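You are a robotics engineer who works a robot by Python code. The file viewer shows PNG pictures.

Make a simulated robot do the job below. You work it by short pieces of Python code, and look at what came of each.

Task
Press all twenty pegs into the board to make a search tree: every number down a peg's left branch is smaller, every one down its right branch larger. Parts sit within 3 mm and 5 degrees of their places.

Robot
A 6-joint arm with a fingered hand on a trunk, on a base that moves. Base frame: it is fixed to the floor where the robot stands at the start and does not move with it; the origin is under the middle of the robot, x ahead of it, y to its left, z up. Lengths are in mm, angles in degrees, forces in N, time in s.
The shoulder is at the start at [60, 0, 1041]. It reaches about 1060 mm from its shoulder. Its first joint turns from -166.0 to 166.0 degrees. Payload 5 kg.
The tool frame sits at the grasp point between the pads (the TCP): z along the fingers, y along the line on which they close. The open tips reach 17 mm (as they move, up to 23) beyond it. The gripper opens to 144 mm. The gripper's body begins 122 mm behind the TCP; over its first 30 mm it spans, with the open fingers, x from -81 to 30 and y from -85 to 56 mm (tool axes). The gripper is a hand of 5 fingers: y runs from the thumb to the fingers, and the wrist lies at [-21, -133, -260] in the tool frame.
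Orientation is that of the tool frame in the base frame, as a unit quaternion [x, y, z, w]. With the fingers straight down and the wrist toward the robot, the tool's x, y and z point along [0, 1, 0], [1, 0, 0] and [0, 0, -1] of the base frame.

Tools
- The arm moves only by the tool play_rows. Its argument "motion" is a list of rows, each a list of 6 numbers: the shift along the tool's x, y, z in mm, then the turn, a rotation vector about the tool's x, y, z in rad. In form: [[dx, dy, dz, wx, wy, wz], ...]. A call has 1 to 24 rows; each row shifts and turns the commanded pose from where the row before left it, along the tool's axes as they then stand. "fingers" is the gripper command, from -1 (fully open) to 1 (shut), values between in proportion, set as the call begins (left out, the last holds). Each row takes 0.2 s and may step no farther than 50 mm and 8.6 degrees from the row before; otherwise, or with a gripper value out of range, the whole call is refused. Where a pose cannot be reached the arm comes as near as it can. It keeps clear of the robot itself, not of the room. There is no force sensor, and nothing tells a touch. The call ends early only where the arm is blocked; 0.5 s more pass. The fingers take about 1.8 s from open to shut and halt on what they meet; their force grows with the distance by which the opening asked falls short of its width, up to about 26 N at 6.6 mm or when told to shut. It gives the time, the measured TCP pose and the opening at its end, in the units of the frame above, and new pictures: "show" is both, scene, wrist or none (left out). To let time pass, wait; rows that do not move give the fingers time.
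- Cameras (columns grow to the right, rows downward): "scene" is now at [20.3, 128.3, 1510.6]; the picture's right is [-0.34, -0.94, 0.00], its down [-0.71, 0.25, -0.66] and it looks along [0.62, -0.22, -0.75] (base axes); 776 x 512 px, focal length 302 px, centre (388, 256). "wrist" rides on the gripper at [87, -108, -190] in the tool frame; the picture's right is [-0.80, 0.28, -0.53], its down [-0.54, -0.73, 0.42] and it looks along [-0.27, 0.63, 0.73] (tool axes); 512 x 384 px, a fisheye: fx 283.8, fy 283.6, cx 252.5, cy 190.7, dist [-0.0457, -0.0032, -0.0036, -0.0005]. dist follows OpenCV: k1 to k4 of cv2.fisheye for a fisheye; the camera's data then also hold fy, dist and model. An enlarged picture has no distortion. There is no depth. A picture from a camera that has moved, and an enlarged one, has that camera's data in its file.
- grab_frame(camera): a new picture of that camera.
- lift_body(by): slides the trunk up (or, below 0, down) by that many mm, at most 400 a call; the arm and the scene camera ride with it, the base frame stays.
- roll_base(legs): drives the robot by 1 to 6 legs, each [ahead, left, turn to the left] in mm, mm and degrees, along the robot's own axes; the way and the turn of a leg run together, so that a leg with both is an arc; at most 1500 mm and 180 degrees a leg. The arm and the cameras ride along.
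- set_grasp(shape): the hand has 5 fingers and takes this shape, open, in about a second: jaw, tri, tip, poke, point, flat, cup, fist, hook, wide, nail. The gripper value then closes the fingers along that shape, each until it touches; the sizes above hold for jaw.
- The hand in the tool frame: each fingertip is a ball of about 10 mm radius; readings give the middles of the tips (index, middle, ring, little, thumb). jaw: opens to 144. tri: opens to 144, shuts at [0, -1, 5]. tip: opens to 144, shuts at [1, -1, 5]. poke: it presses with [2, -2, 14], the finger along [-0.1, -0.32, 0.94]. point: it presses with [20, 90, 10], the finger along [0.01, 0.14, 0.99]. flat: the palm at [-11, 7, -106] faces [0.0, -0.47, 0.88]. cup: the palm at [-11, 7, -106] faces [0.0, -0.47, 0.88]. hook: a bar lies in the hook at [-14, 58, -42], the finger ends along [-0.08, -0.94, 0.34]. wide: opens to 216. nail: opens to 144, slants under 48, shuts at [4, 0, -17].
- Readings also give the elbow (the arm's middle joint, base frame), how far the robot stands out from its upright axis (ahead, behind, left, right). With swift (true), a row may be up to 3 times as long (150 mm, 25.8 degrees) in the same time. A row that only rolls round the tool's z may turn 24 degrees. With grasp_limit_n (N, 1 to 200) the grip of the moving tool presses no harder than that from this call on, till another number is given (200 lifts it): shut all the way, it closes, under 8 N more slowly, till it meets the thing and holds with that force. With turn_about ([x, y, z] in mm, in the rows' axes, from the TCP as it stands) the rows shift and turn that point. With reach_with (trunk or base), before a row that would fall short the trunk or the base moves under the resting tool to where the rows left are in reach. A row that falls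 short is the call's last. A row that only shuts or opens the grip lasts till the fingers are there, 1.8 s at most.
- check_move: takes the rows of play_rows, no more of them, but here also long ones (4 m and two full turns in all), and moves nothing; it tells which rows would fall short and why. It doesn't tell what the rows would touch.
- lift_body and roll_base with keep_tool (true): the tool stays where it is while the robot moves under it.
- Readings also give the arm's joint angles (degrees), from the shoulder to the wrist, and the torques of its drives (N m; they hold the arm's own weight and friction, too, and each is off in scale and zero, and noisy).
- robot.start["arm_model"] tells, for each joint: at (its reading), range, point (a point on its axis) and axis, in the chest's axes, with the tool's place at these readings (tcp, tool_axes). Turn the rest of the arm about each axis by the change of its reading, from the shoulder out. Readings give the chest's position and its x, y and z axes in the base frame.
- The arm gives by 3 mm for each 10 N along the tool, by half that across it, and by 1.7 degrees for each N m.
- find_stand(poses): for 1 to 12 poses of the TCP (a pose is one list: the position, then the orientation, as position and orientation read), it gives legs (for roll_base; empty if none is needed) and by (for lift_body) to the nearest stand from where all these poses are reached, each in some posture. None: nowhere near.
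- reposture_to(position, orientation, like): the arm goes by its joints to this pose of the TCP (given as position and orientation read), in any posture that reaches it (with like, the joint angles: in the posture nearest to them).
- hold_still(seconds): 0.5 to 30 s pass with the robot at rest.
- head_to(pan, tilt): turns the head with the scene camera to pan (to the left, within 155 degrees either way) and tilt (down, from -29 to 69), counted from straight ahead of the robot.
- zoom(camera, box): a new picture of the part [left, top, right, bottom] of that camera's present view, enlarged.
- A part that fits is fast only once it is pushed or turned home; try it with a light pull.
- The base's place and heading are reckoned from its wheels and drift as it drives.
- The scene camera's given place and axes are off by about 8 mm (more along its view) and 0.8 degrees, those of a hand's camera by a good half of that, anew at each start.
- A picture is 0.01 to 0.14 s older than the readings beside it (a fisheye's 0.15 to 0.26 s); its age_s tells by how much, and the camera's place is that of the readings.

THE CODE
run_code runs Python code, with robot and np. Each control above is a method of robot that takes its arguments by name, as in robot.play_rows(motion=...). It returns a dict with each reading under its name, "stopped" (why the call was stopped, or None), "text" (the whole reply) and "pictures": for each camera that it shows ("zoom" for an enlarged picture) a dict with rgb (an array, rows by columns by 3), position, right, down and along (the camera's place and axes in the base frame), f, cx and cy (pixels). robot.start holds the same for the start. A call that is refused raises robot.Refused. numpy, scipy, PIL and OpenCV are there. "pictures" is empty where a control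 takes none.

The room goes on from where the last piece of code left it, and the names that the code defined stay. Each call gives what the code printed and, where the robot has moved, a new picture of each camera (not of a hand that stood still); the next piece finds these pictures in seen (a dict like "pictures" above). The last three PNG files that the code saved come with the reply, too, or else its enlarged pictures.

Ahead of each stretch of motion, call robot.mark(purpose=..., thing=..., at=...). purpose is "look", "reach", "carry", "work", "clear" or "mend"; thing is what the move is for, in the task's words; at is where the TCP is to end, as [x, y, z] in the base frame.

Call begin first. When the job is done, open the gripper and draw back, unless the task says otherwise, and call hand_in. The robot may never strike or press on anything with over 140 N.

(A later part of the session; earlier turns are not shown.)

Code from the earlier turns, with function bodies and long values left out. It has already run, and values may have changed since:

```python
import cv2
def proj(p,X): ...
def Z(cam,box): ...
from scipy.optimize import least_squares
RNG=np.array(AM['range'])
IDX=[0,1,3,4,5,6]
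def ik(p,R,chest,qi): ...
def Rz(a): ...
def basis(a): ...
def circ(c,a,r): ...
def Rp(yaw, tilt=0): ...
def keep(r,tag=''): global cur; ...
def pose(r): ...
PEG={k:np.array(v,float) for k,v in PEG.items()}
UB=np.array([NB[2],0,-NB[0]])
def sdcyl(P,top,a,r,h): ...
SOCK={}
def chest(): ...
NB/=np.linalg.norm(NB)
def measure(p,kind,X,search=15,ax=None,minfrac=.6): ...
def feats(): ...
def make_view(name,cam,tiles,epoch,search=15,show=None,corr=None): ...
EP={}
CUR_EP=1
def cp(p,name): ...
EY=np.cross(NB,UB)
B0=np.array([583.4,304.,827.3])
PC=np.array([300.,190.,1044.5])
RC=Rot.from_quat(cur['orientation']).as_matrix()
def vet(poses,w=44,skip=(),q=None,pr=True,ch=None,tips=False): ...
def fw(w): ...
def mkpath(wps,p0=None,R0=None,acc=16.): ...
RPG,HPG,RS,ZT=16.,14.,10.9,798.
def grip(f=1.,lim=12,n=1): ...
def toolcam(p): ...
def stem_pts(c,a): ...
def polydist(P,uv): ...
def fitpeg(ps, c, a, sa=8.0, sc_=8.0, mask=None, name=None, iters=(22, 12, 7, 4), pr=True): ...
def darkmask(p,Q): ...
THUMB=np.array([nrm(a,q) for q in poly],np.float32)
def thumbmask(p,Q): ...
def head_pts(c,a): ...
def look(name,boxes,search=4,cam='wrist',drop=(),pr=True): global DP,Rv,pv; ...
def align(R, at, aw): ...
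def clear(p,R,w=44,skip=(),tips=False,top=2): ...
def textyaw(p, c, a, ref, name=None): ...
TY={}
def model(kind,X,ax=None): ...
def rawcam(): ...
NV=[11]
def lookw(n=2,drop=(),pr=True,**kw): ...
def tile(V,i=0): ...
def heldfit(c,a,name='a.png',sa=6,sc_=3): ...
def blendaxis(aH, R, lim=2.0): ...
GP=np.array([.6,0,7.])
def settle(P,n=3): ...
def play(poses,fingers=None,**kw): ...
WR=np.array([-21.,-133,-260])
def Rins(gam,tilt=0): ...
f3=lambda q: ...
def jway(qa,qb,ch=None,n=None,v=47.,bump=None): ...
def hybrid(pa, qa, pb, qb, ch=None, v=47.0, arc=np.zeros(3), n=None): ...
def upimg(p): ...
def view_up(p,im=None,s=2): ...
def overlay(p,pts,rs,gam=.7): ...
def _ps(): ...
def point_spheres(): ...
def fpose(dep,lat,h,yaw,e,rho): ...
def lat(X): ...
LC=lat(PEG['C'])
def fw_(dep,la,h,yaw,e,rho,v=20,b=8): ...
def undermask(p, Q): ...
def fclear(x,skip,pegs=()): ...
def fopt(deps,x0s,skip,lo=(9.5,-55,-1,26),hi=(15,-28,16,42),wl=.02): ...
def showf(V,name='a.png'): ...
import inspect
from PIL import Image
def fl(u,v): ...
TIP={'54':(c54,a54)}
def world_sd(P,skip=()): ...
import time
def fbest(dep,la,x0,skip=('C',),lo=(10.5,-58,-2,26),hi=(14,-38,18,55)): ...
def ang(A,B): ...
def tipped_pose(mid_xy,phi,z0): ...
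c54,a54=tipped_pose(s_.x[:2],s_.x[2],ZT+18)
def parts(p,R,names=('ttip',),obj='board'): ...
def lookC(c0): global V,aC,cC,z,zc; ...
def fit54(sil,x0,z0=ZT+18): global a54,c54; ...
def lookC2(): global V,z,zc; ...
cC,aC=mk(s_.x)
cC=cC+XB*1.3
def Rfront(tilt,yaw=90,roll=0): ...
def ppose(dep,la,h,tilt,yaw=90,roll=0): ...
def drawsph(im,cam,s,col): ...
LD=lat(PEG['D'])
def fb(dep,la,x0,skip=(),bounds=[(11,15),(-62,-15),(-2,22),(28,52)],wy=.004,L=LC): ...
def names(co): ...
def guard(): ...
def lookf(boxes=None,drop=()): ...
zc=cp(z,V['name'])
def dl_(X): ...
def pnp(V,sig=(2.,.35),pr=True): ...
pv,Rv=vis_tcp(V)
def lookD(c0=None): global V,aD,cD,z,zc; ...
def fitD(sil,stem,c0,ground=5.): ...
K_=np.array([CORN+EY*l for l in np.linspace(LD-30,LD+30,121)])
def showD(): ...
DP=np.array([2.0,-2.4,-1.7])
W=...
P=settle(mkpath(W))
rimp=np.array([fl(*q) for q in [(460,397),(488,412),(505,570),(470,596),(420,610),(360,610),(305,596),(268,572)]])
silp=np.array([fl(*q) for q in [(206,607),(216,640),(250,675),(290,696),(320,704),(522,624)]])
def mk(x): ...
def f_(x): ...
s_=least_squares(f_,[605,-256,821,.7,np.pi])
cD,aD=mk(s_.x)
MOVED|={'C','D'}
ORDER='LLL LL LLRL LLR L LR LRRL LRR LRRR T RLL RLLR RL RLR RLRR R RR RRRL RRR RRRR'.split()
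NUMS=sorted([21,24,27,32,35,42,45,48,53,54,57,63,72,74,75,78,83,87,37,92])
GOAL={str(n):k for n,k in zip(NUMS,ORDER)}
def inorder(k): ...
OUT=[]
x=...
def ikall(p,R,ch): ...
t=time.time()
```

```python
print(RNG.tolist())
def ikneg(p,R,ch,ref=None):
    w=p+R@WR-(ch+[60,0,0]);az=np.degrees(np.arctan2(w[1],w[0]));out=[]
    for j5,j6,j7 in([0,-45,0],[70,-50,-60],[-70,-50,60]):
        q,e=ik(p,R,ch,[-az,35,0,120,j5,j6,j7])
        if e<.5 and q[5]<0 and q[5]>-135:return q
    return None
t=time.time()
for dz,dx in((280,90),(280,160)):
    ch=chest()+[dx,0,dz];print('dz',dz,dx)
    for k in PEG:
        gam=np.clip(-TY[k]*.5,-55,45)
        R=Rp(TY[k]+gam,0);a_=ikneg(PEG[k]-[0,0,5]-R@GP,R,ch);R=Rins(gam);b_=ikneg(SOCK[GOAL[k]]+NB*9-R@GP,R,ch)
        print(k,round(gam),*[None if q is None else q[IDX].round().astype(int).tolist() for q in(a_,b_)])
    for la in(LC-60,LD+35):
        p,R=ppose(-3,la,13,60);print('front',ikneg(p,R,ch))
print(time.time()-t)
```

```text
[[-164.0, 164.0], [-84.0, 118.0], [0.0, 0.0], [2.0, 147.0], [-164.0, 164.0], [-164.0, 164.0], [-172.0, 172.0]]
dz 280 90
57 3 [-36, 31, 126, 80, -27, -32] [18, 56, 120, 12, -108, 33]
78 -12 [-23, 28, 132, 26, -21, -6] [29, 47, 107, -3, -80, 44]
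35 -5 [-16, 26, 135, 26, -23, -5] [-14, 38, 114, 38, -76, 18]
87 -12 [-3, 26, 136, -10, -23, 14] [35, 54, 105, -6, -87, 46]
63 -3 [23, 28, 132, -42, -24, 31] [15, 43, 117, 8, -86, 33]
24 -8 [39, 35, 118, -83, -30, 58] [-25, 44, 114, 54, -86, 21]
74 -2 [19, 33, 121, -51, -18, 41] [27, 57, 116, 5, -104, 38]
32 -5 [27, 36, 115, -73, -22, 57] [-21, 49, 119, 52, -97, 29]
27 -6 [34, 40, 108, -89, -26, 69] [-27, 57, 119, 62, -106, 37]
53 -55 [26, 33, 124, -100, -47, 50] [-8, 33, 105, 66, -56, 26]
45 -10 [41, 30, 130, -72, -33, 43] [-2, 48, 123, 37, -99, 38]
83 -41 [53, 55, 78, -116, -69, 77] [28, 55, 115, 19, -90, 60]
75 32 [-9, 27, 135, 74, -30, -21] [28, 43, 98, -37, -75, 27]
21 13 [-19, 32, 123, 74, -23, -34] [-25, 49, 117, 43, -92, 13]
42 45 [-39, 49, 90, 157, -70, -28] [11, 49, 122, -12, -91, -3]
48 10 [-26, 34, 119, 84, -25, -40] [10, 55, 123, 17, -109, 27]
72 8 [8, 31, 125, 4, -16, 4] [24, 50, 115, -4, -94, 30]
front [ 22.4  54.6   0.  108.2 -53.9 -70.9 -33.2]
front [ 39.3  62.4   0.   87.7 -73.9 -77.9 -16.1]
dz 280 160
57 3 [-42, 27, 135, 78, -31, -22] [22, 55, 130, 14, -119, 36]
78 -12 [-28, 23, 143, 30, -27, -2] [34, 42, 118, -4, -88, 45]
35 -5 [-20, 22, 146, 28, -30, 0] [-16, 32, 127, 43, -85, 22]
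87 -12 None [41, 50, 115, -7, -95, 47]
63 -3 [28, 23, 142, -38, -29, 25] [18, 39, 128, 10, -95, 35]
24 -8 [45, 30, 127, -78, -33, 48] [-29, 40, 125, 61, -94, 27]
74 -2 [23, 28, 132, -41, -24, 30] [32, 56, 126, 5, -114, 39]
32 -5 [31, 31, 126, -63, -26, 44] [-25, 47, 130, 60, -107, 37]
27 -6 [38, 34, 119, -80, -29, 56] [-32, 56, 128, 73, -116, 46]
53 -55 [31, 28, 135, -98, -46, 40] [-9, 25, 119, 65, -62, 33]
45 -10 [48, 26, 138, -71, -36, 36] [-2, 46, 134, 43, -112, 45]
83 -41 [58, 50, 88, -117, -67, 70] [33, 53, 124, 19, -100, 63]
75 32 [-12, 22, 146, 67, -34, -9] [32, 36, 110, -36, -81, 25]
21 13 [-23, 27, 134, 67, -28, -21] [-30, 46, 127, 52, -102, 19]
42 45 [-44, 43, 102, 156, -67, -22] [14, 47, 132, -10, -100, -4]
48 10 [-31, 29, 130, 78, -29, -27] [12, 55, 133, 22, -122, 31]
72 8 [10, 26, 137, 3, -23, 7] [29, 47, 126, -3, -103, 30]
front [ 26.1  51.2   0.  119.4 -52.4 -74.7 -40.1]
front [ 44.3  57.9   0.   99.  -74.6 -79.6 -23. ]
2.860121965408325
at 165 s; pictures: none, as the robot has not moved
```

```python
DP=np.array([2.3,-2.8,-1.6])
W=[fw_(23,LD+16,12.6,-55,.6,43,6,3),fw_(15,LD+25.5,12.2,-52.5,3,45.3,10,5),fw_(6,LD+30.5,12.4,-50.5,5.2,46,12,5),fw_(-4,LD+33.5,13.1,-49,8,45.5,14,5),fw_(-19,LD+37,16.5,-47,10,44,20,8),fw_(-42,LD+40,60,-46,10,42,30,0)]
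P=mkpath(W)
Q,E,Wc=vet([(p+DP,R) for p,R in P],tips=True)
for i,(p,R) in enumerate(P):print(i,clear(p+DP,R,top=4,tips=True),Q[i+1][IDX].round())
if E<1 and Wc[0][0]>1:
    robot.mark(purpose='clear',thing='second peg under the board',at=P[-1][0].round(1).tolist())
    r=play(P)
print(EP,CUR_EP)
```

```text
10 rows; ik err 0.0 max dq [2. 4. 3. 8. 4. 6.] min|J6| 15 end [  14.    7.  117.   30.  -15. -146.] 
   clear [(2.1, 't92', 'tip', 0), (2.2, 'board', 'idx2', 0), (2.7, 'table', 'tip', 3), (8.0, '32', 'idx3', 7)]
0 [(2.1, 't92', 'tip'), (2.2, 'board', 'idx2'), (3.1, 'table', 'idx2'), (5.0, 'rack', 'side')] [   8.   25.  109.   51.  -42. -149.]
1 [(2.4, 'board', 'idx2'), (3.0, 'table', 'tip'), (3.3, 't92', 'tip'), (4.9, 'rack', 'side')] [   7.   24.  109.   52.  -40. -151.]
2 [(2.3, 'board', 'idx2'), (2.8, 'table', 'tip'), (3.0, 't92', 'tip'), (4.1, '74', 'side')] [   8.   23.  109.   51.  -38. -153.]
3 [(2.2, 'board', 'idx2'), (2.7, 'table', 'tip'), (3.0, 't92', 'tip'), (4.0, '74', 'side')] [   8.   22.  110.   51.  -35. -155.]
4 [(2.5, 'board', 'tip'), (2.8, 'table', 'tip'), (3.5, 't92', 'tip'), (6.4, '74', 'side')] [   9.   21.  111.   49.  -32. -155.]
5 [(2.9, 'board', 'tip'), (3.2, 'table', 'tip'), (5.7, 't92', 'tip'), (6.7, '74', 'side')] [  10.   19.  112.   46.  -28. -156.]
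6 [(4.5, 'board', 'tip'), (4.5, 'table', 'tip'), (8.1, '74', 'idx3'), (8.8, 'rack', 'idx3')] [  11.   17.  113.   42.  -23. -154.]
7 [(6.1, 'board', 'tip'), (8.0, '32', 'idx3'), (14.5, 'rack', 'idx3'), (16.3, 'table', 'tip')] [  13.   13.  115.   34.  -19. -147.]
8 [(21.6, '32', 'idx3'), (22.0, 'board', 'tip'), (31.4, 'rack', 'idx2'), (35.5, '27', 'ttip')] [  13.    9.  117.   32.  -17. -146.]
9 [(29.0, '32', 'idx2'), (32.6, 'board', 'tip'), (40.5, 'rack', 'idx2'), (44.1, '27', 'ttip')] [  14.    7.  117.   30.  -15. -146.]
t 167.3 pos [ 521.1 -251.   932.7] err [ 0.4 -3.8 -3.9] ang 0.40 open 136.2 q [  14.    7.  118.   30.  -15. -146.] chest z 892.5
{0: array([-0.7, -0.3,  0. ])} 1
at 167 s; pictures: scene, wrist
```

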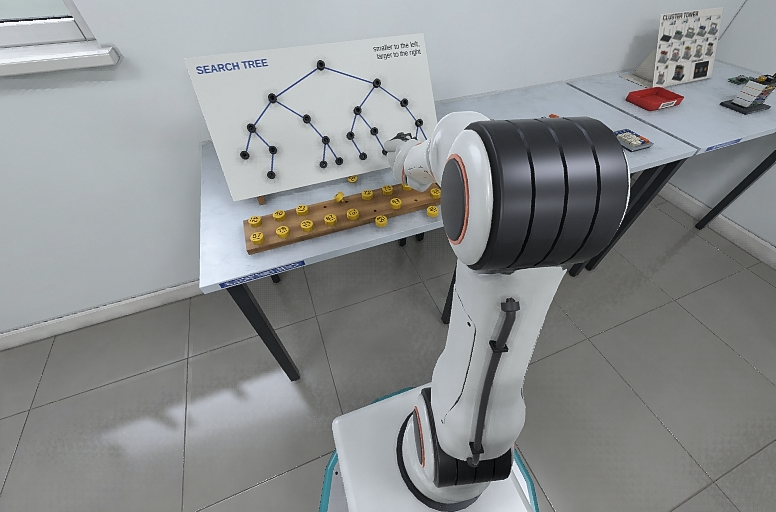

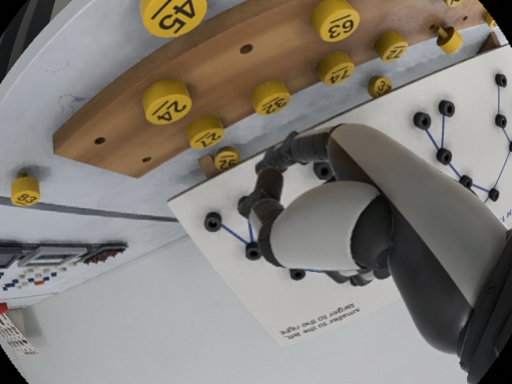

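```python
V=lookf([[190,195,320,290],[130,65,300,185],[305,0,425,110],[405,90,500,200]])
za=Z('wrist',[195,135,260,185]);zb=Z('wrist',[352,62,408,108]);zd=Z('wrist',[422,15,478,65])
def hmask(p,Q):
    e=proj(p,[B0+EY*(-200),B0+EY*(-600)]);n=np.array([-(e[1]-e[0])[1],(e[1]-e[0])[0]]);n/=np.linalg.norm(n)
    s=np.sign((proj(p,B0+EY*(-300)+UB*5)[0]-e[0])@n)
    return (((Q-e[0])@n)*s>-4)|undermask(p,Q)
cD,aD=fitpeg([cp(za,V['name'])],cD,aD,mask=hmask,name='a.png',sa=5,sc_=3,iters=(12,7,4));print(dl_(cD),dl_(cD-26*aD),head_pts(cD,aD)[:,2].min()-ZT,sdcyl(K_,cD,aD,15.9,14).min())
cC,aC=fitpeg([cp(zb,V['name'])],cC,aC,mask=hmask,name='b.png',sa=5,sc_=3,iters=(12,7,4));print(dl_(cC),dl_(cC-26*aC),head_pts(cC,aC)[:,2].min()-ZT)
c54,a54=fitpeg([cp(zd,V['name'])],c54,a54,name='c.png',sa=8,sc_=4);print(head_pts(c54,a54)[:,2].min()-ZT-18,np.degrees(np.arctan2(a54[1],a54[0])))
```

```text
pnp 16 rms 0.32 [2.34, -1.76, 2.13, -0.01, -0.03, 0.12] sd [0.09, 0.13, 0.17, 0.02, 0.03, 0.02]
vis [ 522.4 -250.5  934.3] DP [ 1.7 -3.3 -2.2] dR [0.12, 0.31, 0.22] ['sRRR', 'sRRRR', 'hf8', 'hb10', 'p24', 'p32', 'p27', 'sLRRL', 'hb5', 'hf6', 'p63', 'p74', 'p72', 'sLLR', 'sL', 'sLRR', 'sLRRR']
tip: depth -43.1 lat-LD 39.9 h 59.2 read [19.1, 89.0, -0.7] [25.2, 44.1, -38.1] torq [ -0.3 -22.5 -16.2  -0.1  -2.5  -0. ]
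peg face [ 603.9 -256.1  821.2] mid [ 608.7 -255.6  816.1] axis [-0.68, -0.074, 0.73] n 33 rms 0.35 sd [0.84, 0.17, 0.34, 2.59, 1.3]
[-4.2 -0.4 21.2] [13.6  0.9  2.2] 0.055254785338433976 -0.2918939286478972
peg face [598.8 -38.9 821.7] mid [603.4 -39.8 816.4] axis [-0.654, 0.132, 0.745] n 39 rms 0.47 sd [0.62, 0.31, 0.25, 1.14, 0.52]
[ -1.8 216.8  21.6] [ 15.1 212.8   2.2] 0.5124560807715852
peg face [504.1  30.8 839.4] mid [501.4  27.  834.2] axis [0.381, 0.547, 0.745] n 88 rms 0.68 sd [0.26, 0.28, 0.13, 0.18, 0.17]
0.23227715820553385 55.122212122927294
at 167 s; pictures: a.png, b.png, c.png
```

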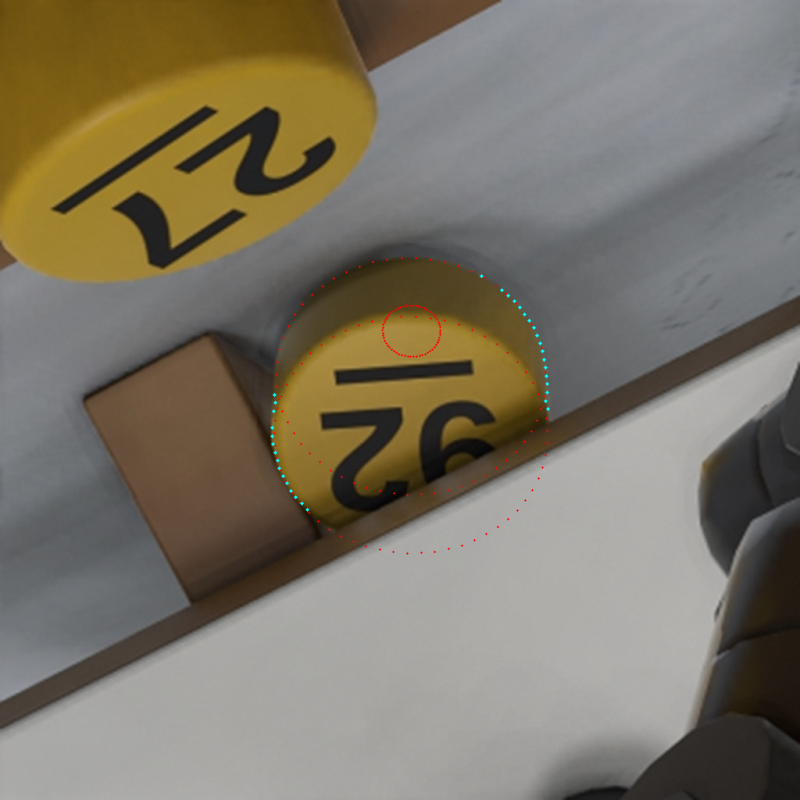

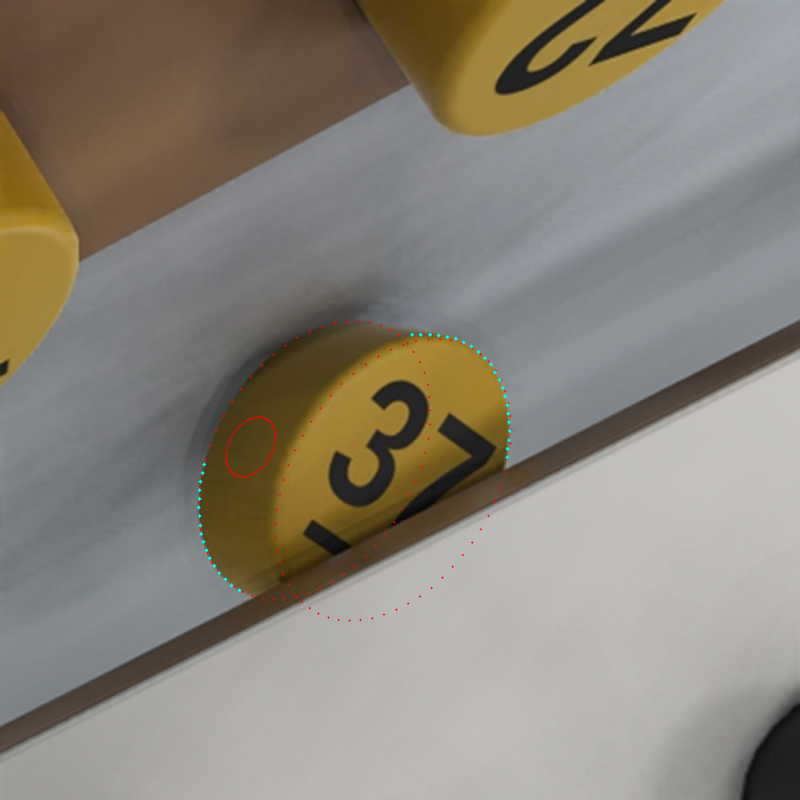

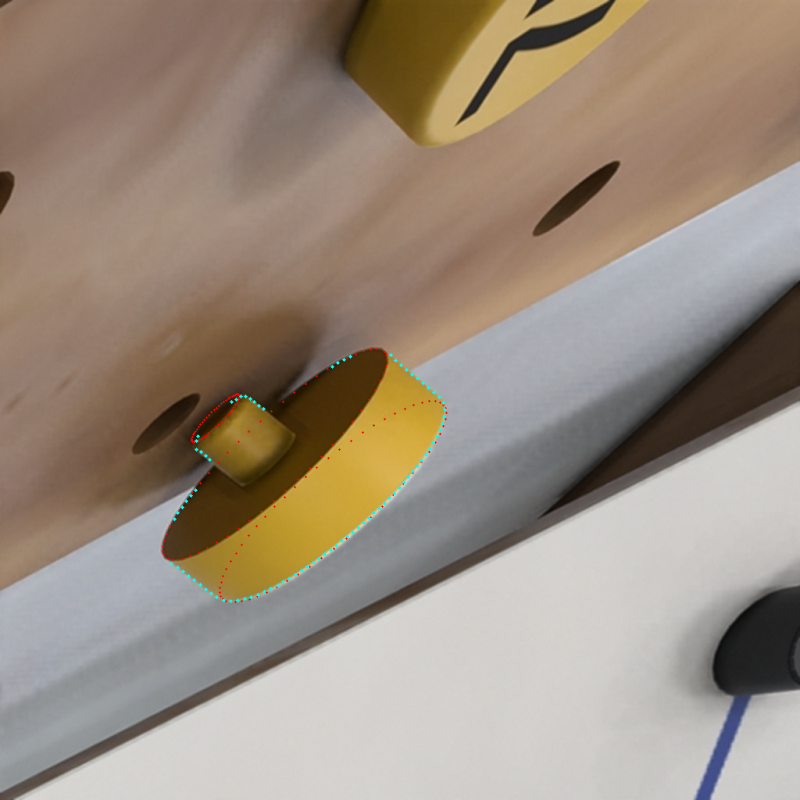

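```python
TIP.update({'54':(c54,a54),'37':(cC,aC),'92':(cD,aD)})
ch0=chest().copy();h0=cur['robot x, y, heading'];print(ch0,h0)
robot.mark(purpose='reach',thing='peg 54',at=(PC+[90,0,275]).round(1).tolist())
r=keep(robot.lift_body(by=275));print(r['position'],r['chest position'],r['stopped'])
r=keep(robot.set_grasp(shape='tip'));SHAPE='tip';print(r['fingertips'],r['opening'])
r=keep(robot.roll_base(legs=[[90,0,0]]));print(r['text'])
PC=PC+chest()-ch0;dh=cur['robot x, y, heading'][2]-h0[2];RC=Rz(dh)@RC
print(np.array(cur['position'])-PC,ang(pose(cur)[1],RC))
```

```text
[-202.8    0.5  892.5] [-202.1, 1.3, -0.2]
[520.6, -249.6, 1209.2] [-203.1, -0.6, 1164.0] None
[[1.2, 81.4, 3.4], [-12.9, -6.0, -67.7], [-34.4, -10.8, -80.1], [-52.4, -12.9, -90.9], [2.2, -73.9, 4.9]] 139.5
time_s: 173.5
position: [609.7, -248.1, 1207.4]
orientation: [0.045, 0.701, -0.509, 0.497]
opening: 139.5
shape: tip
fingertips: [[-0.3, 81.1, 3.2], [-12.8, -4.8, -67.4], [-35.2, -10.4, -77.9], [-52.5, -12.6, -87.9], [0.3, -83.1, 3.3]]
joint angles: [13.6, 7.1, 0.0, 117.4, 32.0, -14.7, -147.7]
joint torques: [-0.6, -23.72, -0.54, -15.83, -0.12, -2.59, 0.0]
elbow: [22.3, -21.2, 1511.7]
trunk travel left (down, up): [-574.0, 16.0]
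robot x, y, heading: [-112.3, -1.8, -0.4]
stands out: [791.0, 319.0, 319.0, 319.0]
chest position: [-114.6, -0.3, 1163.0]
chest axes: [[1.0, -0.0012, -0.0011], [0.0012, 1.0, -0.0001], [0.0011, 0.0001, 1.0]]
head pan, tilt: [-19.8, 49.0]
[ 0.8 -0.1  0.3] 0.3488074647189406
at 174 s; pictures: scene, wrist
```

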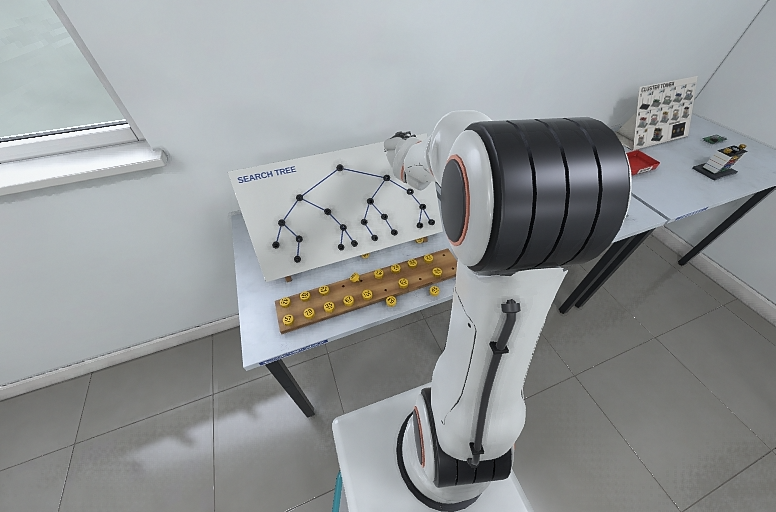

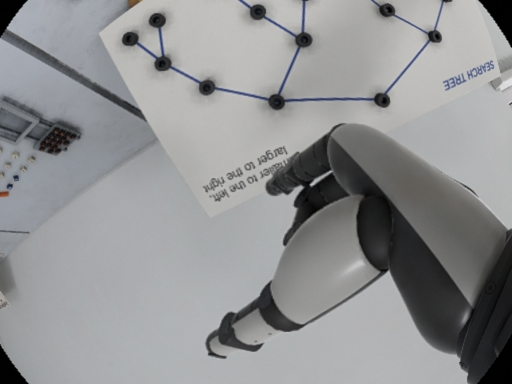

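```python
NV[0]+=1;V=look('W%d'%NV[0],[[110,0,240,110],[240,0,330,120],[360,0,460,120]],search=8)
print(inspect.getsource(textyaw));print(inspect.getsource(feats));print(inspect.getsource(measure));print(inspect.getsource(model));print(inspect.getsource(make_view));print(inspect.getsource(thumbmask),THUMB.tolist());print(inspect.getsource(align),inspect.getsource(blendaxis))
```

```text
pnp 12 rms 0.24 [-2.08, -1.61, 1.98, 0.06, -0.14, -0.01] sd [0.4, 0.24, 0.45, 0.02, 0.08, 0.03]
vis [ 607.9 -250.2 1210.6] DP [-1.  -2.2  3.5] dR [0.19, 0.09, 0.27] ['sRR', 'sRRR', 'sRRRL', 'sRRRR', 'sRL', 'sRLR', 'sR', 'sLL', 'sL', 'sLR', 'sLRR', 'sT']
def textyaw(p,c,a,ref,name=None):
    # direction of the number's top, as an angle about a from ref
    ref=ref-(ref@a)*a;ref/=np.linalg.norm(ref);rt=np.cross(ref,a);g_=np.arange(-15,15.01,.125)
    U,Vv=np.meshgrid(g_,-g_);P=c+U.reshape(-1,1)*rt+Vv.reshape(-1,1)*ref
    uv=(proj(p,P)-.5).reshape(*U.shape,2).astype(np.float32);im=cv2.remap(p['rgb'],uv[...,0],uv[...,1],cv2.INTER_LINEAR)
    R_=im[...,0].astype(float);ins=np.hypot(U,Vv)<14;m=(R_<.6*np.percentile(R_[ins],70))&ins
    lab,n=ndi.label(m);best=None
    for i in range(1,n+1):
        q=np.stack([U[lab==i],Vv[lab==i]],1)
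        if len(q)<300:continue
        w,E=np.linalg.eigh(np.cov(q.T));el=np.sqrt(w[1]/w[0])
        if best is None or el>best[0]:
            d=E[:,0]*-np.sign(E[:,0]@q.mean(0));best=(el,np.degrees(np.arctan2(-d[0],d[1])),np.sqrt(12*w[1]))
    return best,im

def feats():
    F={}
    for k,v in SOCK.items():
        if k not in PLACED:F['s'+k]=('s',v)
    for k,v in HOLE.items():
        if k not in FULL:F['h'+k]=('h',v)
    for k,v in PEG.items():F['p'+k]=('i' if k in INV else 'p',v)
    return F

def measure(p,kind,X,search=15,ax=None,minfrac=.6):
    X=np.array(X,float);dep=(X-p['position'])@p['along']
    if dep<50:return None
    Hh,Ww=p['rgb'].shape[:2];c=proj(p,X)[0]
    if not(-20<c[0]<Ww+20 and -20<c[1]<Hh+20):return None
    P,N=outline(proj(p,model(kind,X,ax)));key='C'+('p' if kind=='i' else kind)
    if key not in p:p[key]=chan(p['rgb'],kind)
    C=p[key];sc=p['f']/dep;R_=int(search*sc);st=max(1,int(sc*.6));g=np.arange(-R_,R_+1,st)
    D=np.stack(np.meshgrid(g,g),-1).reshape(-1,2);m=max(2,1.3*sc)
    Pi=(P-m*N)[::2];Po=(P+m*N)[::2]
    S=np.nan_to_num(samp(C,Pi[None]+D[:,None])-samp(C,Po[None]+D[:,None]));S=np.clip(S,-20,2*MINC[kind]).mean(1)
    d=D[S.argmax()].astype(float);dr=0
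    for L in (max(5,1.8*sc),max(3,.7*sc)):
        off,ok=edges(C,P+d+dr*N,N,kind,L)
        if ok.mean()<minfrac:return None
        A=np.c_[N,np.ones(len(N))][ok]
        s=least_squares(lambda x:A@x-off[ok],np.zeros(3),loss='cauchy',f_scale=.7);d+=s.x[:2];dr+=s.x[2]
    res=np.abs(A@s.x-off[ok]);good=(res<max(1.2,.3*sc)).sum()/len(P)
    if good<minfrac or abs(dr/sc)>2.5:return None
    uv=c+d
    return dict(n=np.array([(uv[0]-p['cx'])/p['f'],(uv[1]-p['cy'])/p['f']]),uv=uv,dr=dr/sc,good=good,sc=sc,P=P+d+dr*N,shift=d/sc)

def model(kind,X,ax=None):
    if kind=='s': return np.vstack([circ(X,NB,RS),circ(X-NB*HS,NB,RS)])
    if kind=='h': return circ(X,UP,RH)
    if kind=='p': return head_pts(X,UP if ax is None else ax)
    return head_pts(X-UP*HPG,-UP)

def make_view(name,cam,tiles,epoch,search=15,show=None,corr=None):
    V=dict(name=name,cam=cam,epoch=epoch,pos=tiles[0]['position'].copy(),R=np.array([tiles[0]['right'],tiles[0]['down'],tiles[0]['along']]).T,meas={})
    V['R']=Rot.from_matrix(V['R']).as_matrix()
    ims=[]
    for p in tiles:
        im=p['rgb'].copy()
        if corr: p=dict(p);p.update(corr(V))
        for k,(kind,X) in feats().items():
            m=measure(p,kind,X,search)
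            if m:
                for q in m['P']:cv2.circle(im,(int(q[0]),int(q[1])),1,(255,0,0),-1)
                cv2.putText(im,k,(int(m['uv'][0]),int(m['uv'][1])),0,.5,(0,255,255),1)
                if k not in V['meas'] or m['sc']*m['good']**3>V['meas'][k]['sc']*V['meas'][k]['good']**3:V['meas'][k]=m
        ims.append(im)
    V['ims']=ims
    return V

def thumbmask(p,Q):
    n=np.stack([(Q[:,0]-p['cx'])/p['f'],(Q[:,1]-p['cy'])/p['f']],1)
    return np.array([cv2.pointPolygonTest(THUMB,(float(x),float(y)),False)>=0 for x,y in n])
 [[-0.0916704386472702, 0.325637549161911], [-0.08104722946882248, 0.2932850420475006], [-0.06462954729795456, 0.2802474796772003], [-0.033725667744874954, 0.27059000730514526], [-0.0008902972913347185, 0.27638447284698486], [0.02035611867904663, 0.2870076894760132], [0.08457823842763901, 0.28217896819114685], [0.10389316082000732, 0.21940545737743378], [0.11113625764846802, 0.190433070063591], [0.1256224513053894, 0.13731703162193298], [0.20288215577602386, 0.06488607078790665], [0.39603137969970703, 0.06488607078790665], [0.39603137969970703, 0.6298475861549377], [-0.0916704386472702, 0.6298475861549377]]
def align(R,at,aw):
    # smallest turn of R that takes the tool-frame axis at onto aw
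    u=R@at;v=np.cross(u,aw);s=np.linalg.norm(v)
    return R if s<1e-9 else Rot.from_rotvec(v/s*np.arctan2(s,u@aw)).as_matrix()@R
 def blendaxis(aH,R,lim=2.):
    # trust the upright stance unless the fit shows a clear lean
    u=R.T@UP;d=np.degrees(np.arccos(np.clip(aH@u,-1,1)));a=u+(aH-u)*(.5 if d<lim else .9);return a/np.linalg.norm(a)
at 174 s; pictures: 428_zoom.png, 429_zoom.png, 430_zoom.png
```

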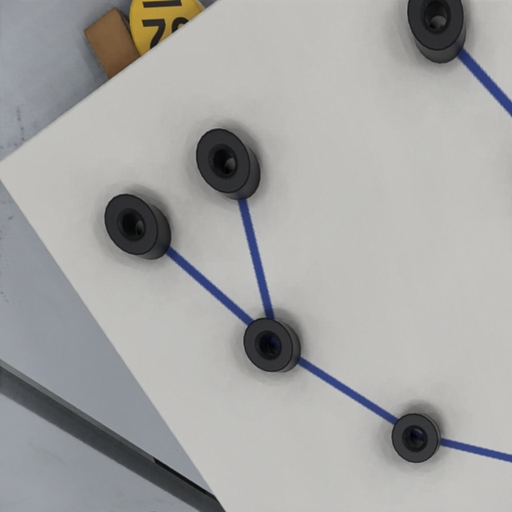

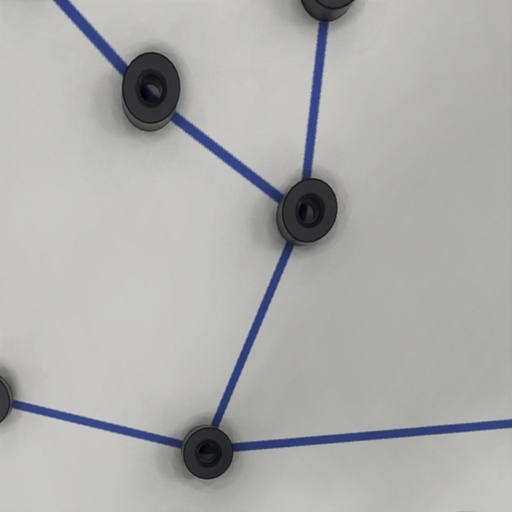

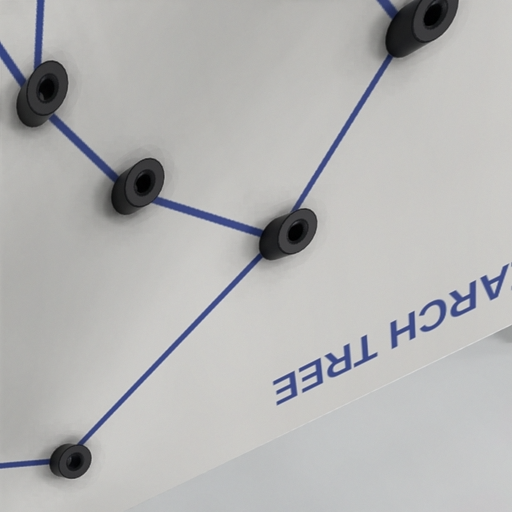

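```python
_measure=measure;_feats=feats
def measure(p,kind,X,search=15,ax=None,minfrac=.6):
    return _measure(p,'p',X,search,NB,minfrac) if kind=='q' else _measure(p,kind,X,search,ax,minfrac)
QF={}
def feats():
    F=_feats()
    for k,v in QF.items():F['q'+k]=('q',v)
    return F
src=inspect.getsource(pnp).replace("k[0]=='p'","k[0] in 'pq'");exec(src)
def raw(cam):return robot.grab_frame(camera=cam)['pictures'][cam]
sc0=raw('scene');uv=proj(sc0,c54)[0];zs=Z('scene',[int(uv[0]-22),int(uv[1]-22),int(uv[0]+22),int(uv[1]+22)])
Image.fromarray(zs['rgb']).save('a.png')
R54=align(Rp(55.1-90,42),np.array([0,0,-1.]),a54)
def reach_check(p,R,w=46,skip=()):
    print(clear(p,R,w,skip,top=5,tips=True),ikneg(p,R,chest()))
X54=c54-5*a54
reach_check(X54-R54@GP,R54,skip=['54']);reach_check(X54+24*a54-R54@GP,R54)
Rp_=Rp(55.1-90,25);reach_check(X54-Rp_@GP,Rp_,skip=['54'])
for gam in(-70,-35,0,35,60,90):
    R=Rins(gam);print(gam,end=' ');reach_check(SOCK['RLL']+NB*9-R@GP,R,44,['RLL'])
```

```text
[(6.0, 'rack', 'tip'), (16.8, 'sLRRL', 'idx'), (24.0, 'table', 'tip'), (25.9, 'board', 'iPIP'), (27.9, '87', 'tip')] [-23.8  52.7   0.   88.9 144.1 -80.2 -74.6]
[(13.6, 't54', 'tip'), (14.2, 'sLRRL', 'iPIP'), (23.8, 'rack', 'tip'), (28.3, 'board', 'iPIP'), (36.5, 'sLRRR', 'iPIP')] [-24.6  52.2   0.   86.4 146.5 -82.7 -76.1]
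[(5.9, 'rack', 'tip'), (23.9, 'table', 'tip'), (27.8, '87', 'tip'), (29.6, 'sLRRL', 'iPIP'), (31.6, 'sLRRR', 'iPIP')] [-19.9  41.9   0.  103.1 133.4 -59.3 -69.4]
-70 [(11.0, 'board', 'tip'), (24.6, 'sLRR', 'tip'), (25.8, 'sRLR', 'iDIP'), (33.2, 'sRL', 'iDIP'), (34.3, 'sLRRR', 'tip')] [ -7.   40.    0.  120.   66.6 -69.1  57.1]
-35 [(11.0, 'board', 'tip'), (22.7, 'sRL', 'idx'), (27.8, 'sLRRR', 'tip'), (33.9, 'sRLLR', 'tip'), (40.7, 'sLRR', 'tip')] [  1.   45.2   0.  122.9  44.4 -90.   51. ]
0 [(11.0, 'board', 'tip'), (17.8, 'sRLLR', 'tip'), (29.4, 'sRL', 'iDIP'), (38.4, 'sLRRR', 'tip'), (58.5, 'sRLR', 'tip')] [ 12.4  47.    0.  121.3  14.8 -96.7  32.2]
35 [(11.0, 'board', 'tip'), (16.7, 'sRLLR', 'tip'), (39.5, 'sRLR', 'tip'), (42.6, 'sLRR', 'tip'), (47.7, 'sRL', 'tip')] [ 20.7  44.9   0.  115.8 -20.1 -86.6  10.8]
60 [(11.0, 'board', 'tip'), (26.6, 'sRLLR', 'tip'), (27.4, 'sRLR', 'tip'), (28.6, 'sLRR', 'iDIP'), (57.6, 'sRL', 'tip')] [ 22.9  42.2   0.  110.6 -44.1 -76.   -0. ]
90 [(11.0, 'board', 'tip'), (21.1, 'sRLR', 'tip'), (23.3, 'sLRR', 'idx'), (41.3, 'sRL', 'tip'), (42.7, 'sRLLR', 'tip')] [ 21.8  38.7   0.  104.6 -71.9 -63.8  -7.6]
at 174 s; pictures: a.png
```

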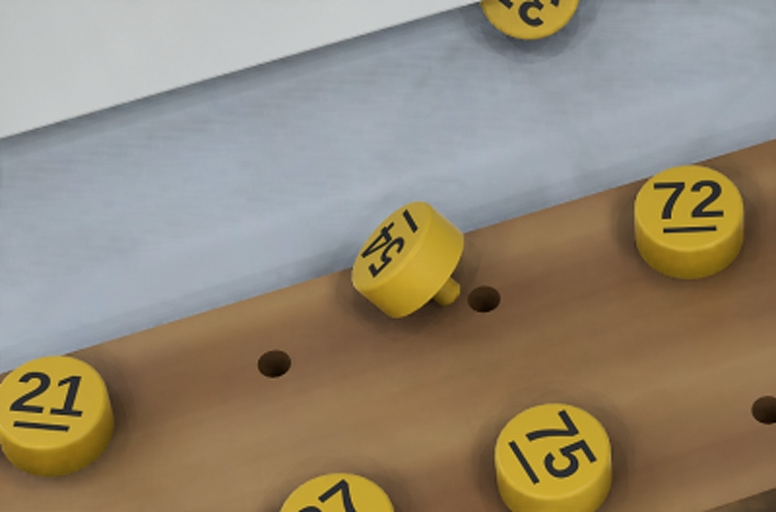

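```python
def W_(p,R,v=47,b=20):return (p-DP,R,v,b)
def run(P,purpose,thing,fingers=None,w=46,skip=(),minc=2.,tips=False,dry=False,**kw):
    guard()
    Q,E,Wc=vet([(p+DP,R) for p,R in P],w=w,skip=skip,tips=tips)
    dq=np.abs(np.diff(Q,axis=0)).max()
    if E>1 or Wc[0][0]<minc or dq>22:raise RuntimeError('vet failed E %.1f dq %.0f'%(E,dq))
    if dry:return Q
    robot.mark(purpose=purpose,thing=thing,at=P[-1][0].round(1).tolist())
    return play(P,fingers,**kw)
DP=np.array([0.,-2.,0.])
ph=X54+24*a54-R54@GP
P=settle(mkpath([W_(ph+70*a54+[-40,0,30],R54,47,60),W_(ph,R54,30,0)]))
Q=run(P,'reach','peg 54',w=lambda i:max(46,140-12*i),dry=True);print(Q[::2][:,IDX].round())
```

```text
21 rows; ik err 0.0 max dq [ 5.  4.  4. 13.  9.  6.] min|J6| 15 end [-25.  52.  86. 147. -83. -76.] 
   clear [(13.6, 't54', 'tip', 17), (14.2, 'sLRRL', 'iPIP', 17), (28.3, 'board', 'iPIP', 17), (80.0, 'sLR', 'iPIP', 11)]
[[  14.    7.  117.   32.  -15. -148.]
 [   8.    8.  120.   52.  -25. -152.]
 [  -2.   13.  120.   76.  -44. -144.]
 [ -11.   20.  116.   94.  -59. -131.]
 [ -18.   27.  109.  111.  -71. -118.]
 [ -23.   33.  101.  126.  -80. -106.]
 [ -26.   39.   94.  140.  -87.  -93.]
 [ -28.   44.   88.  151.  -90.  -81.]
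 [ -26.   49.   87.  149.  -86.  -77.]
 [ -25.   52.   86.  147.  -83.  -76.]
 [ -25.   52.   86.  147.  -83.  -76.]]
at 174 s; pictures: none, as the robot has not moved
```

```python
r=run(P,'reach','peg 54',fingers=fw(46),w=lambda i:max(46,140-12*i))
def peg_box(c,half=34):
    uv=proj(rawcam(),c)[0];return [int(uv[0]-half),int(uv[1]-half),int(uv[0]+half),int(uv[1]+half)]
def look_peg(c,a,n=2,sa=3.,name='a.png',ref=None,mask=darkmask):
    global V,zp
    V=lookw(n,first=(peg_box(c-10*a,42),));zp=tile(V)
    c,a=fitpeg([zp],c,a,mask=mask,name=name,sa=sa,sc_=3,iters=(14,8,4))
    try:
        b,im=textyaw(zp,c,a,Rv[:,1]);print('text vs tool y',np.round(b,1))
    except Exception as e:b=None;print('text',e)
    return c,a,(None if b is None else b[1])
c54,a54,t54=look_peg(c54,a54);print(cur['opening'])
```

```text
21 rows; ik err 0.0 max dq [ 5.  4.  4. 13.  9.  6.] min|J6| 15 end [-25.  52.  86. 147. -83. -76.] 
   clear [(13.6, 't54', 'tip', 17), (14.2, 'sLRRL', 'iPIP', 17), (28.3, 'board', 'iPIP', 17), (80.0, 'sLR', 'iPIP', 11)]
t 178.4 pos [510.5  43.4 860.6] err [-3.3 -3.2  1.4] ang 0.70 open 47.0 q [-25.  52.  87. 146. -82. -77.] chest z 1163.9
pnp 4 rms 0.09 [0.34, 0.87, -0.09, 0.07, -0.1, 0.01] sd [0.5, 0.38, 0.65, 0.16, 0.08, 0.1]
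vis [511.2  44.7 860.1] DP [-2.6 -1.9  0.9] dR [0.1, 0.38, 0.42] ['hb4', 'sLRRL', 'p87', 'p53']
peg face [504.2  30.7 839. ] mid [501.5  26.8 833.8] axis [0.392, 0.552, 0.735] n 65 rms 0.39 sd [0.06, 0.34, 0.16, 0.42, 1.13]
text vs tool y [  8.6 134.4  15.4]
47.0
at 178 s; pictures: scene, wrist, a.png
```

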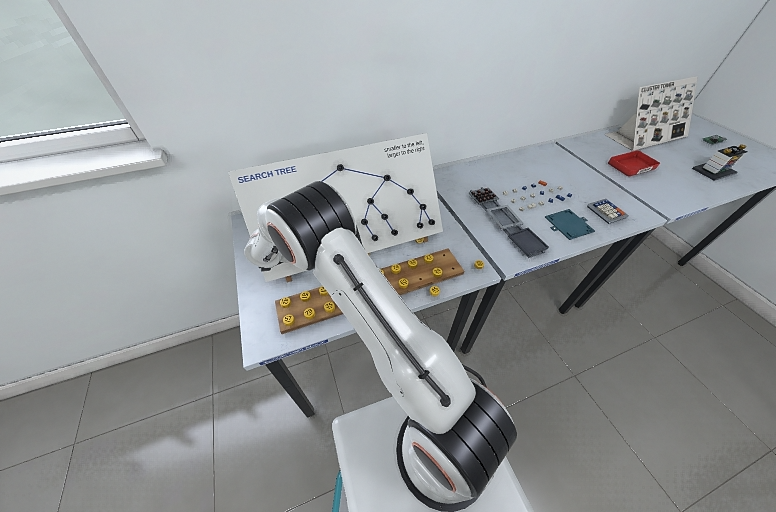

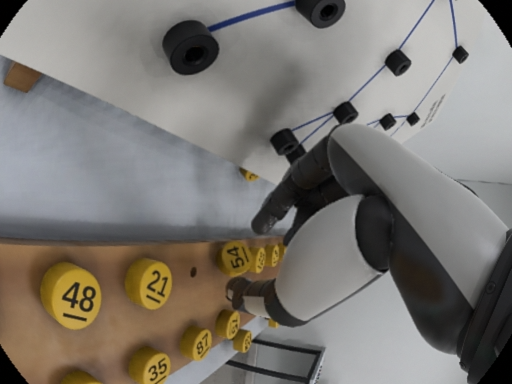

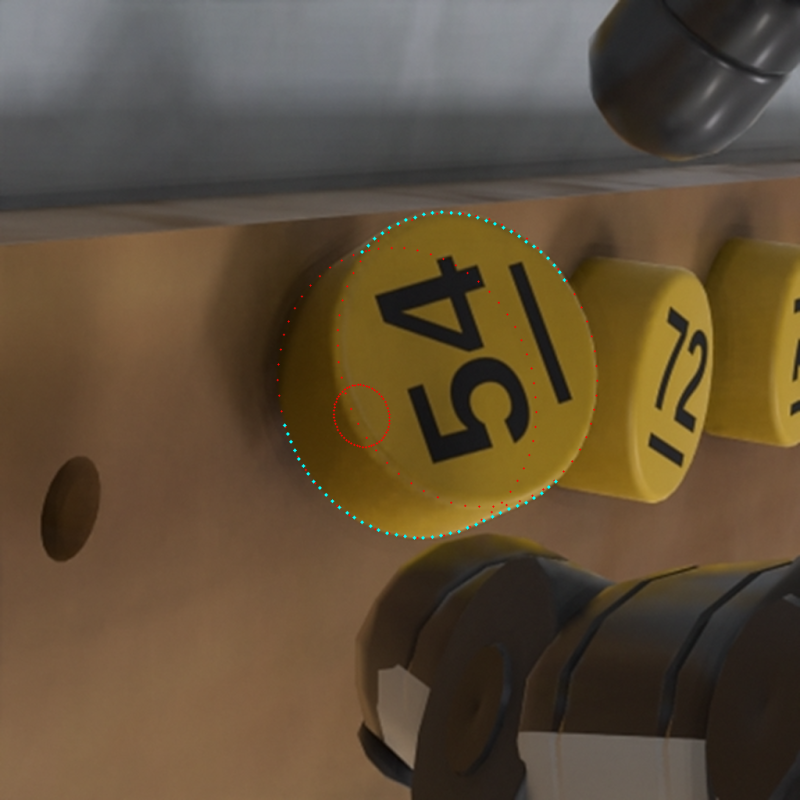

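```python
def Rc(R):  # commanded orientation that should give R in fact
    return RC@Rv.T@R
def descend(c,a,d,R=None,thing='',skip=(),minc=-.5):
    R=Rv if R is None else R;p=c-d*a-R@GP
    P=settle(mkpath([(p+9*a-DP,Rc(R),10,3),(p-DP,Rc(R),6,0)]),1)
    return run(P,'reach',thing,skip=skip,minc=minc)
TIP['54']=(c54,a54)
Rg=align(Rv,np.array([0,0,-1.]),a54)
descend(c54,a54,5.5,Rg,'peg 54',['54'])
r=grip(1.,14)
cH,aH=heldfit(GP-[0,0,5.5],np.array([0,0,-1.]))
TIP.pop('54')
for gam in(-134,-110,-90):
    R=Rins(gam);print(gam,end=' ');reach_check(SOCK['RLL']+NB*9-R@GP,R,44,['RLL']);print(ikall(SOCK['RLL']+NB*9-R@GP,R,chest()))
```

```text
5 rows; ik err 0.0 max dq [0. 1. 0. 0. 0. 1.] min|J6| 81 end [-24.  53.  88. 145. -81. -75.] 
   clear [(14.0, 'sLRRL', 'iPIP', 1), (17.6, 'rack', 'thumb', 3), (24.8, 'board', 'iPIP', 3)]
t 179.6 pos [504.   31.6 841.8] err [-3.1 -1.5  2.2] ang 0.36 open 47.0 q [-24.  53.  88. 145. -81. -75.] chest z 1163.9
t 181.3 open 29.4 tips [0.5, 23.3, 4.2] [-0.3, -22.6, 3.1] err [-3.2 -1.2  2.4] None
peg face [ 2.1  1.  -4.2] mid [ 2.  -1.8  2.2] axis [0.017, 0.403, -0.915] n 32 rms 1.23 sd [0.78, 1.2, 1.7, 1.06, 1.52]
-134 [(11.0, 'board', 'tip'), (22.8, 'sRLLR', 'tip'), (33.8, 'sLRR', 'tip'), (36.5, 'sRLR', 'iDIP'), (51.7, 'sRL', 'tip')] [ -5.5  32.2   0.  107.8 124.7 -35.4  33.9]
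[array([ -5.5,  32.2,   0. , 107.8, 124.7, -35.4,  33.9]), array([  -5.5,   32.2,    0. ,  107.8,  -73.5,   35.4, -164.3])]
-110 [(11.0, 'board', 'tip'), (23.9, 'sLRR', 'tip'), (25.0, 'sRLR', 'iDIP'), (33.9, 'sRLLR', 'tip'), (54.7, 'sLRRR', 'tip')] [ -8.3  34.3   0.  112.8  96.7 -44.8  48.5]
[array([ -8.3,  34.3,   0. , 112.8,  96.7, -44.8,  48.5]), array([  -8.3,   34.3,    0. ,  112.8, -106.6,   44.9, -154.8])]
-90 [(11.0, 'board', 'tip'), (21.1, 'sLRR', 'tip'), (23.2, 'sRLR', 'idx'), (43.8, 'sLRRR', 'tip'), (44.4, 'sRL', 'tip')] [ -8.7  36.9   0.  116.7  79.9 -56.2  55.1]
[array([ -8.7,  36.9,   0. , 116.7,  79.9, -56.2,  55.1]), array([  -8.7,   36.9,    0. ,  116.7, -130. ,   56.2, -154.8])]
at 181 s; pictures: scene, wrist, a.png
```

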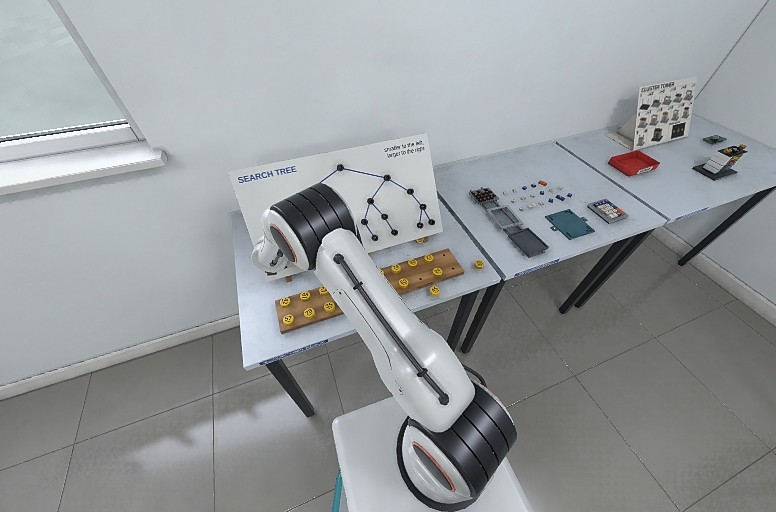

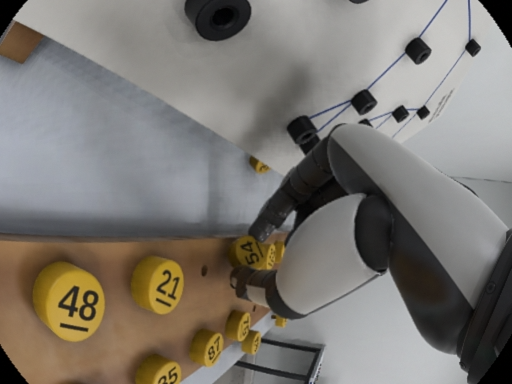

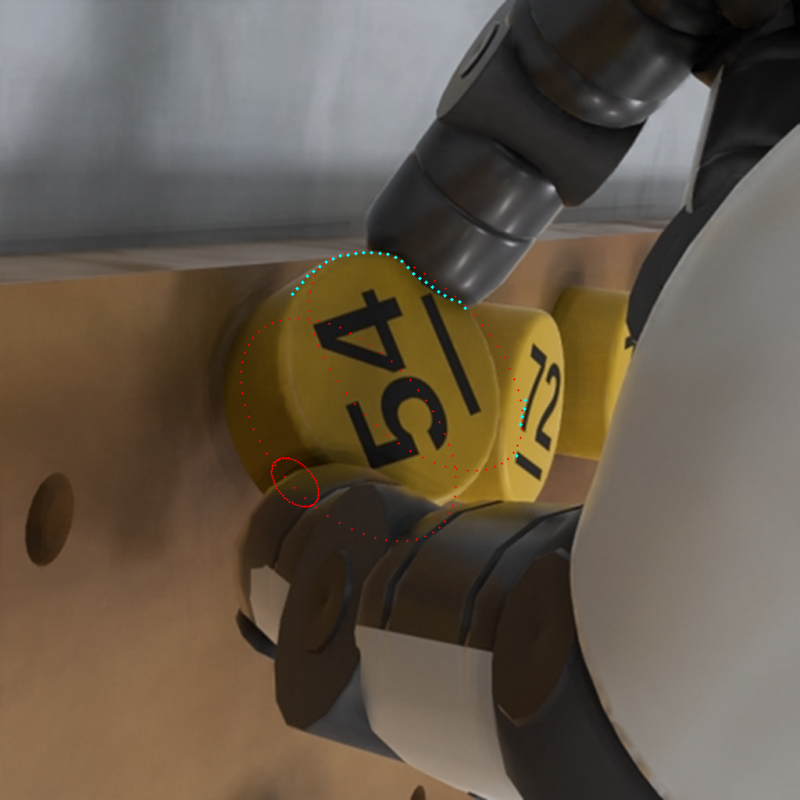

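```python
def manfit(cam,sil,c,a,rim=(),s=800/512,name='a.png',sa=8.):
    sil=np.array(sil,float).reshape(-1,2)/s;rim=np.array(rim,float).reshape(-1,2)/s;e1,e2,_=basis(a)
    def mk(x):
        b=a+np.radians(x[3])*e1+np.radians(x[4])*e2;return c+x[:3],b/np.linalg.norm(b)
    def f(x):
        cc,b=mk(x);return np.r_[polydist(sil,proj(cam,head_pts(cc,b))),polydist(rim,proj(cam,circ(cc-.4*b,b,15.5)))*.5 if len(rim) else [],x[:3]/4,x[3:]/sa]
    r=least_squares(f,np.zeros(5));cc,b=mk(r.x);print(cc,b.round(3).tolist(),r.fun.round(1),'sd',np.sqrt(np.diag(np.linalg.inv(r.jac.T@r.jac))).round(1))
    im=cv2.resize(cam['rgb'],None,fx=2,fy=2,interpolation=cv2.INTER_CUBIC)
    for q in proj(cam,np.vstack([circ(cc-.4*b,b,15.5),circ(cc-14*b,b,15.9)]))[::2]:cv2.circle(im,(int(2*q[0]),int(2*q[1])),1,(255,0,0),-1)
    Image.fromarray(im).resize((800,800)).save(name);return cc,b
cH,aH=manfit(toolcam(HZ),[(365,252),(325,262),(293,285),(262,305),(236,338),(225,385),(232,430),(252,472),(480,322),(497,370),(492,430),(470,477)],GP-[0,0,5.5],np.array([0,0,-1.]),rim=[(281,330),(279,375),(293,425)])
```

```text
[0.2 2.7 5.6] [0.039, -0.023, -0.999] [-0.1  0.1 -1.2 -0.3  0.7  0.7 -0.2 -0.4  0.6  0.5 -1.3  0.2 -0.1 -0.2 -0.  -0.1  0.7  1.   0.3  0.2] sd [0.3 0.4 0.8 0.9 1.5]
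at 181 s; pictures: a.png
```

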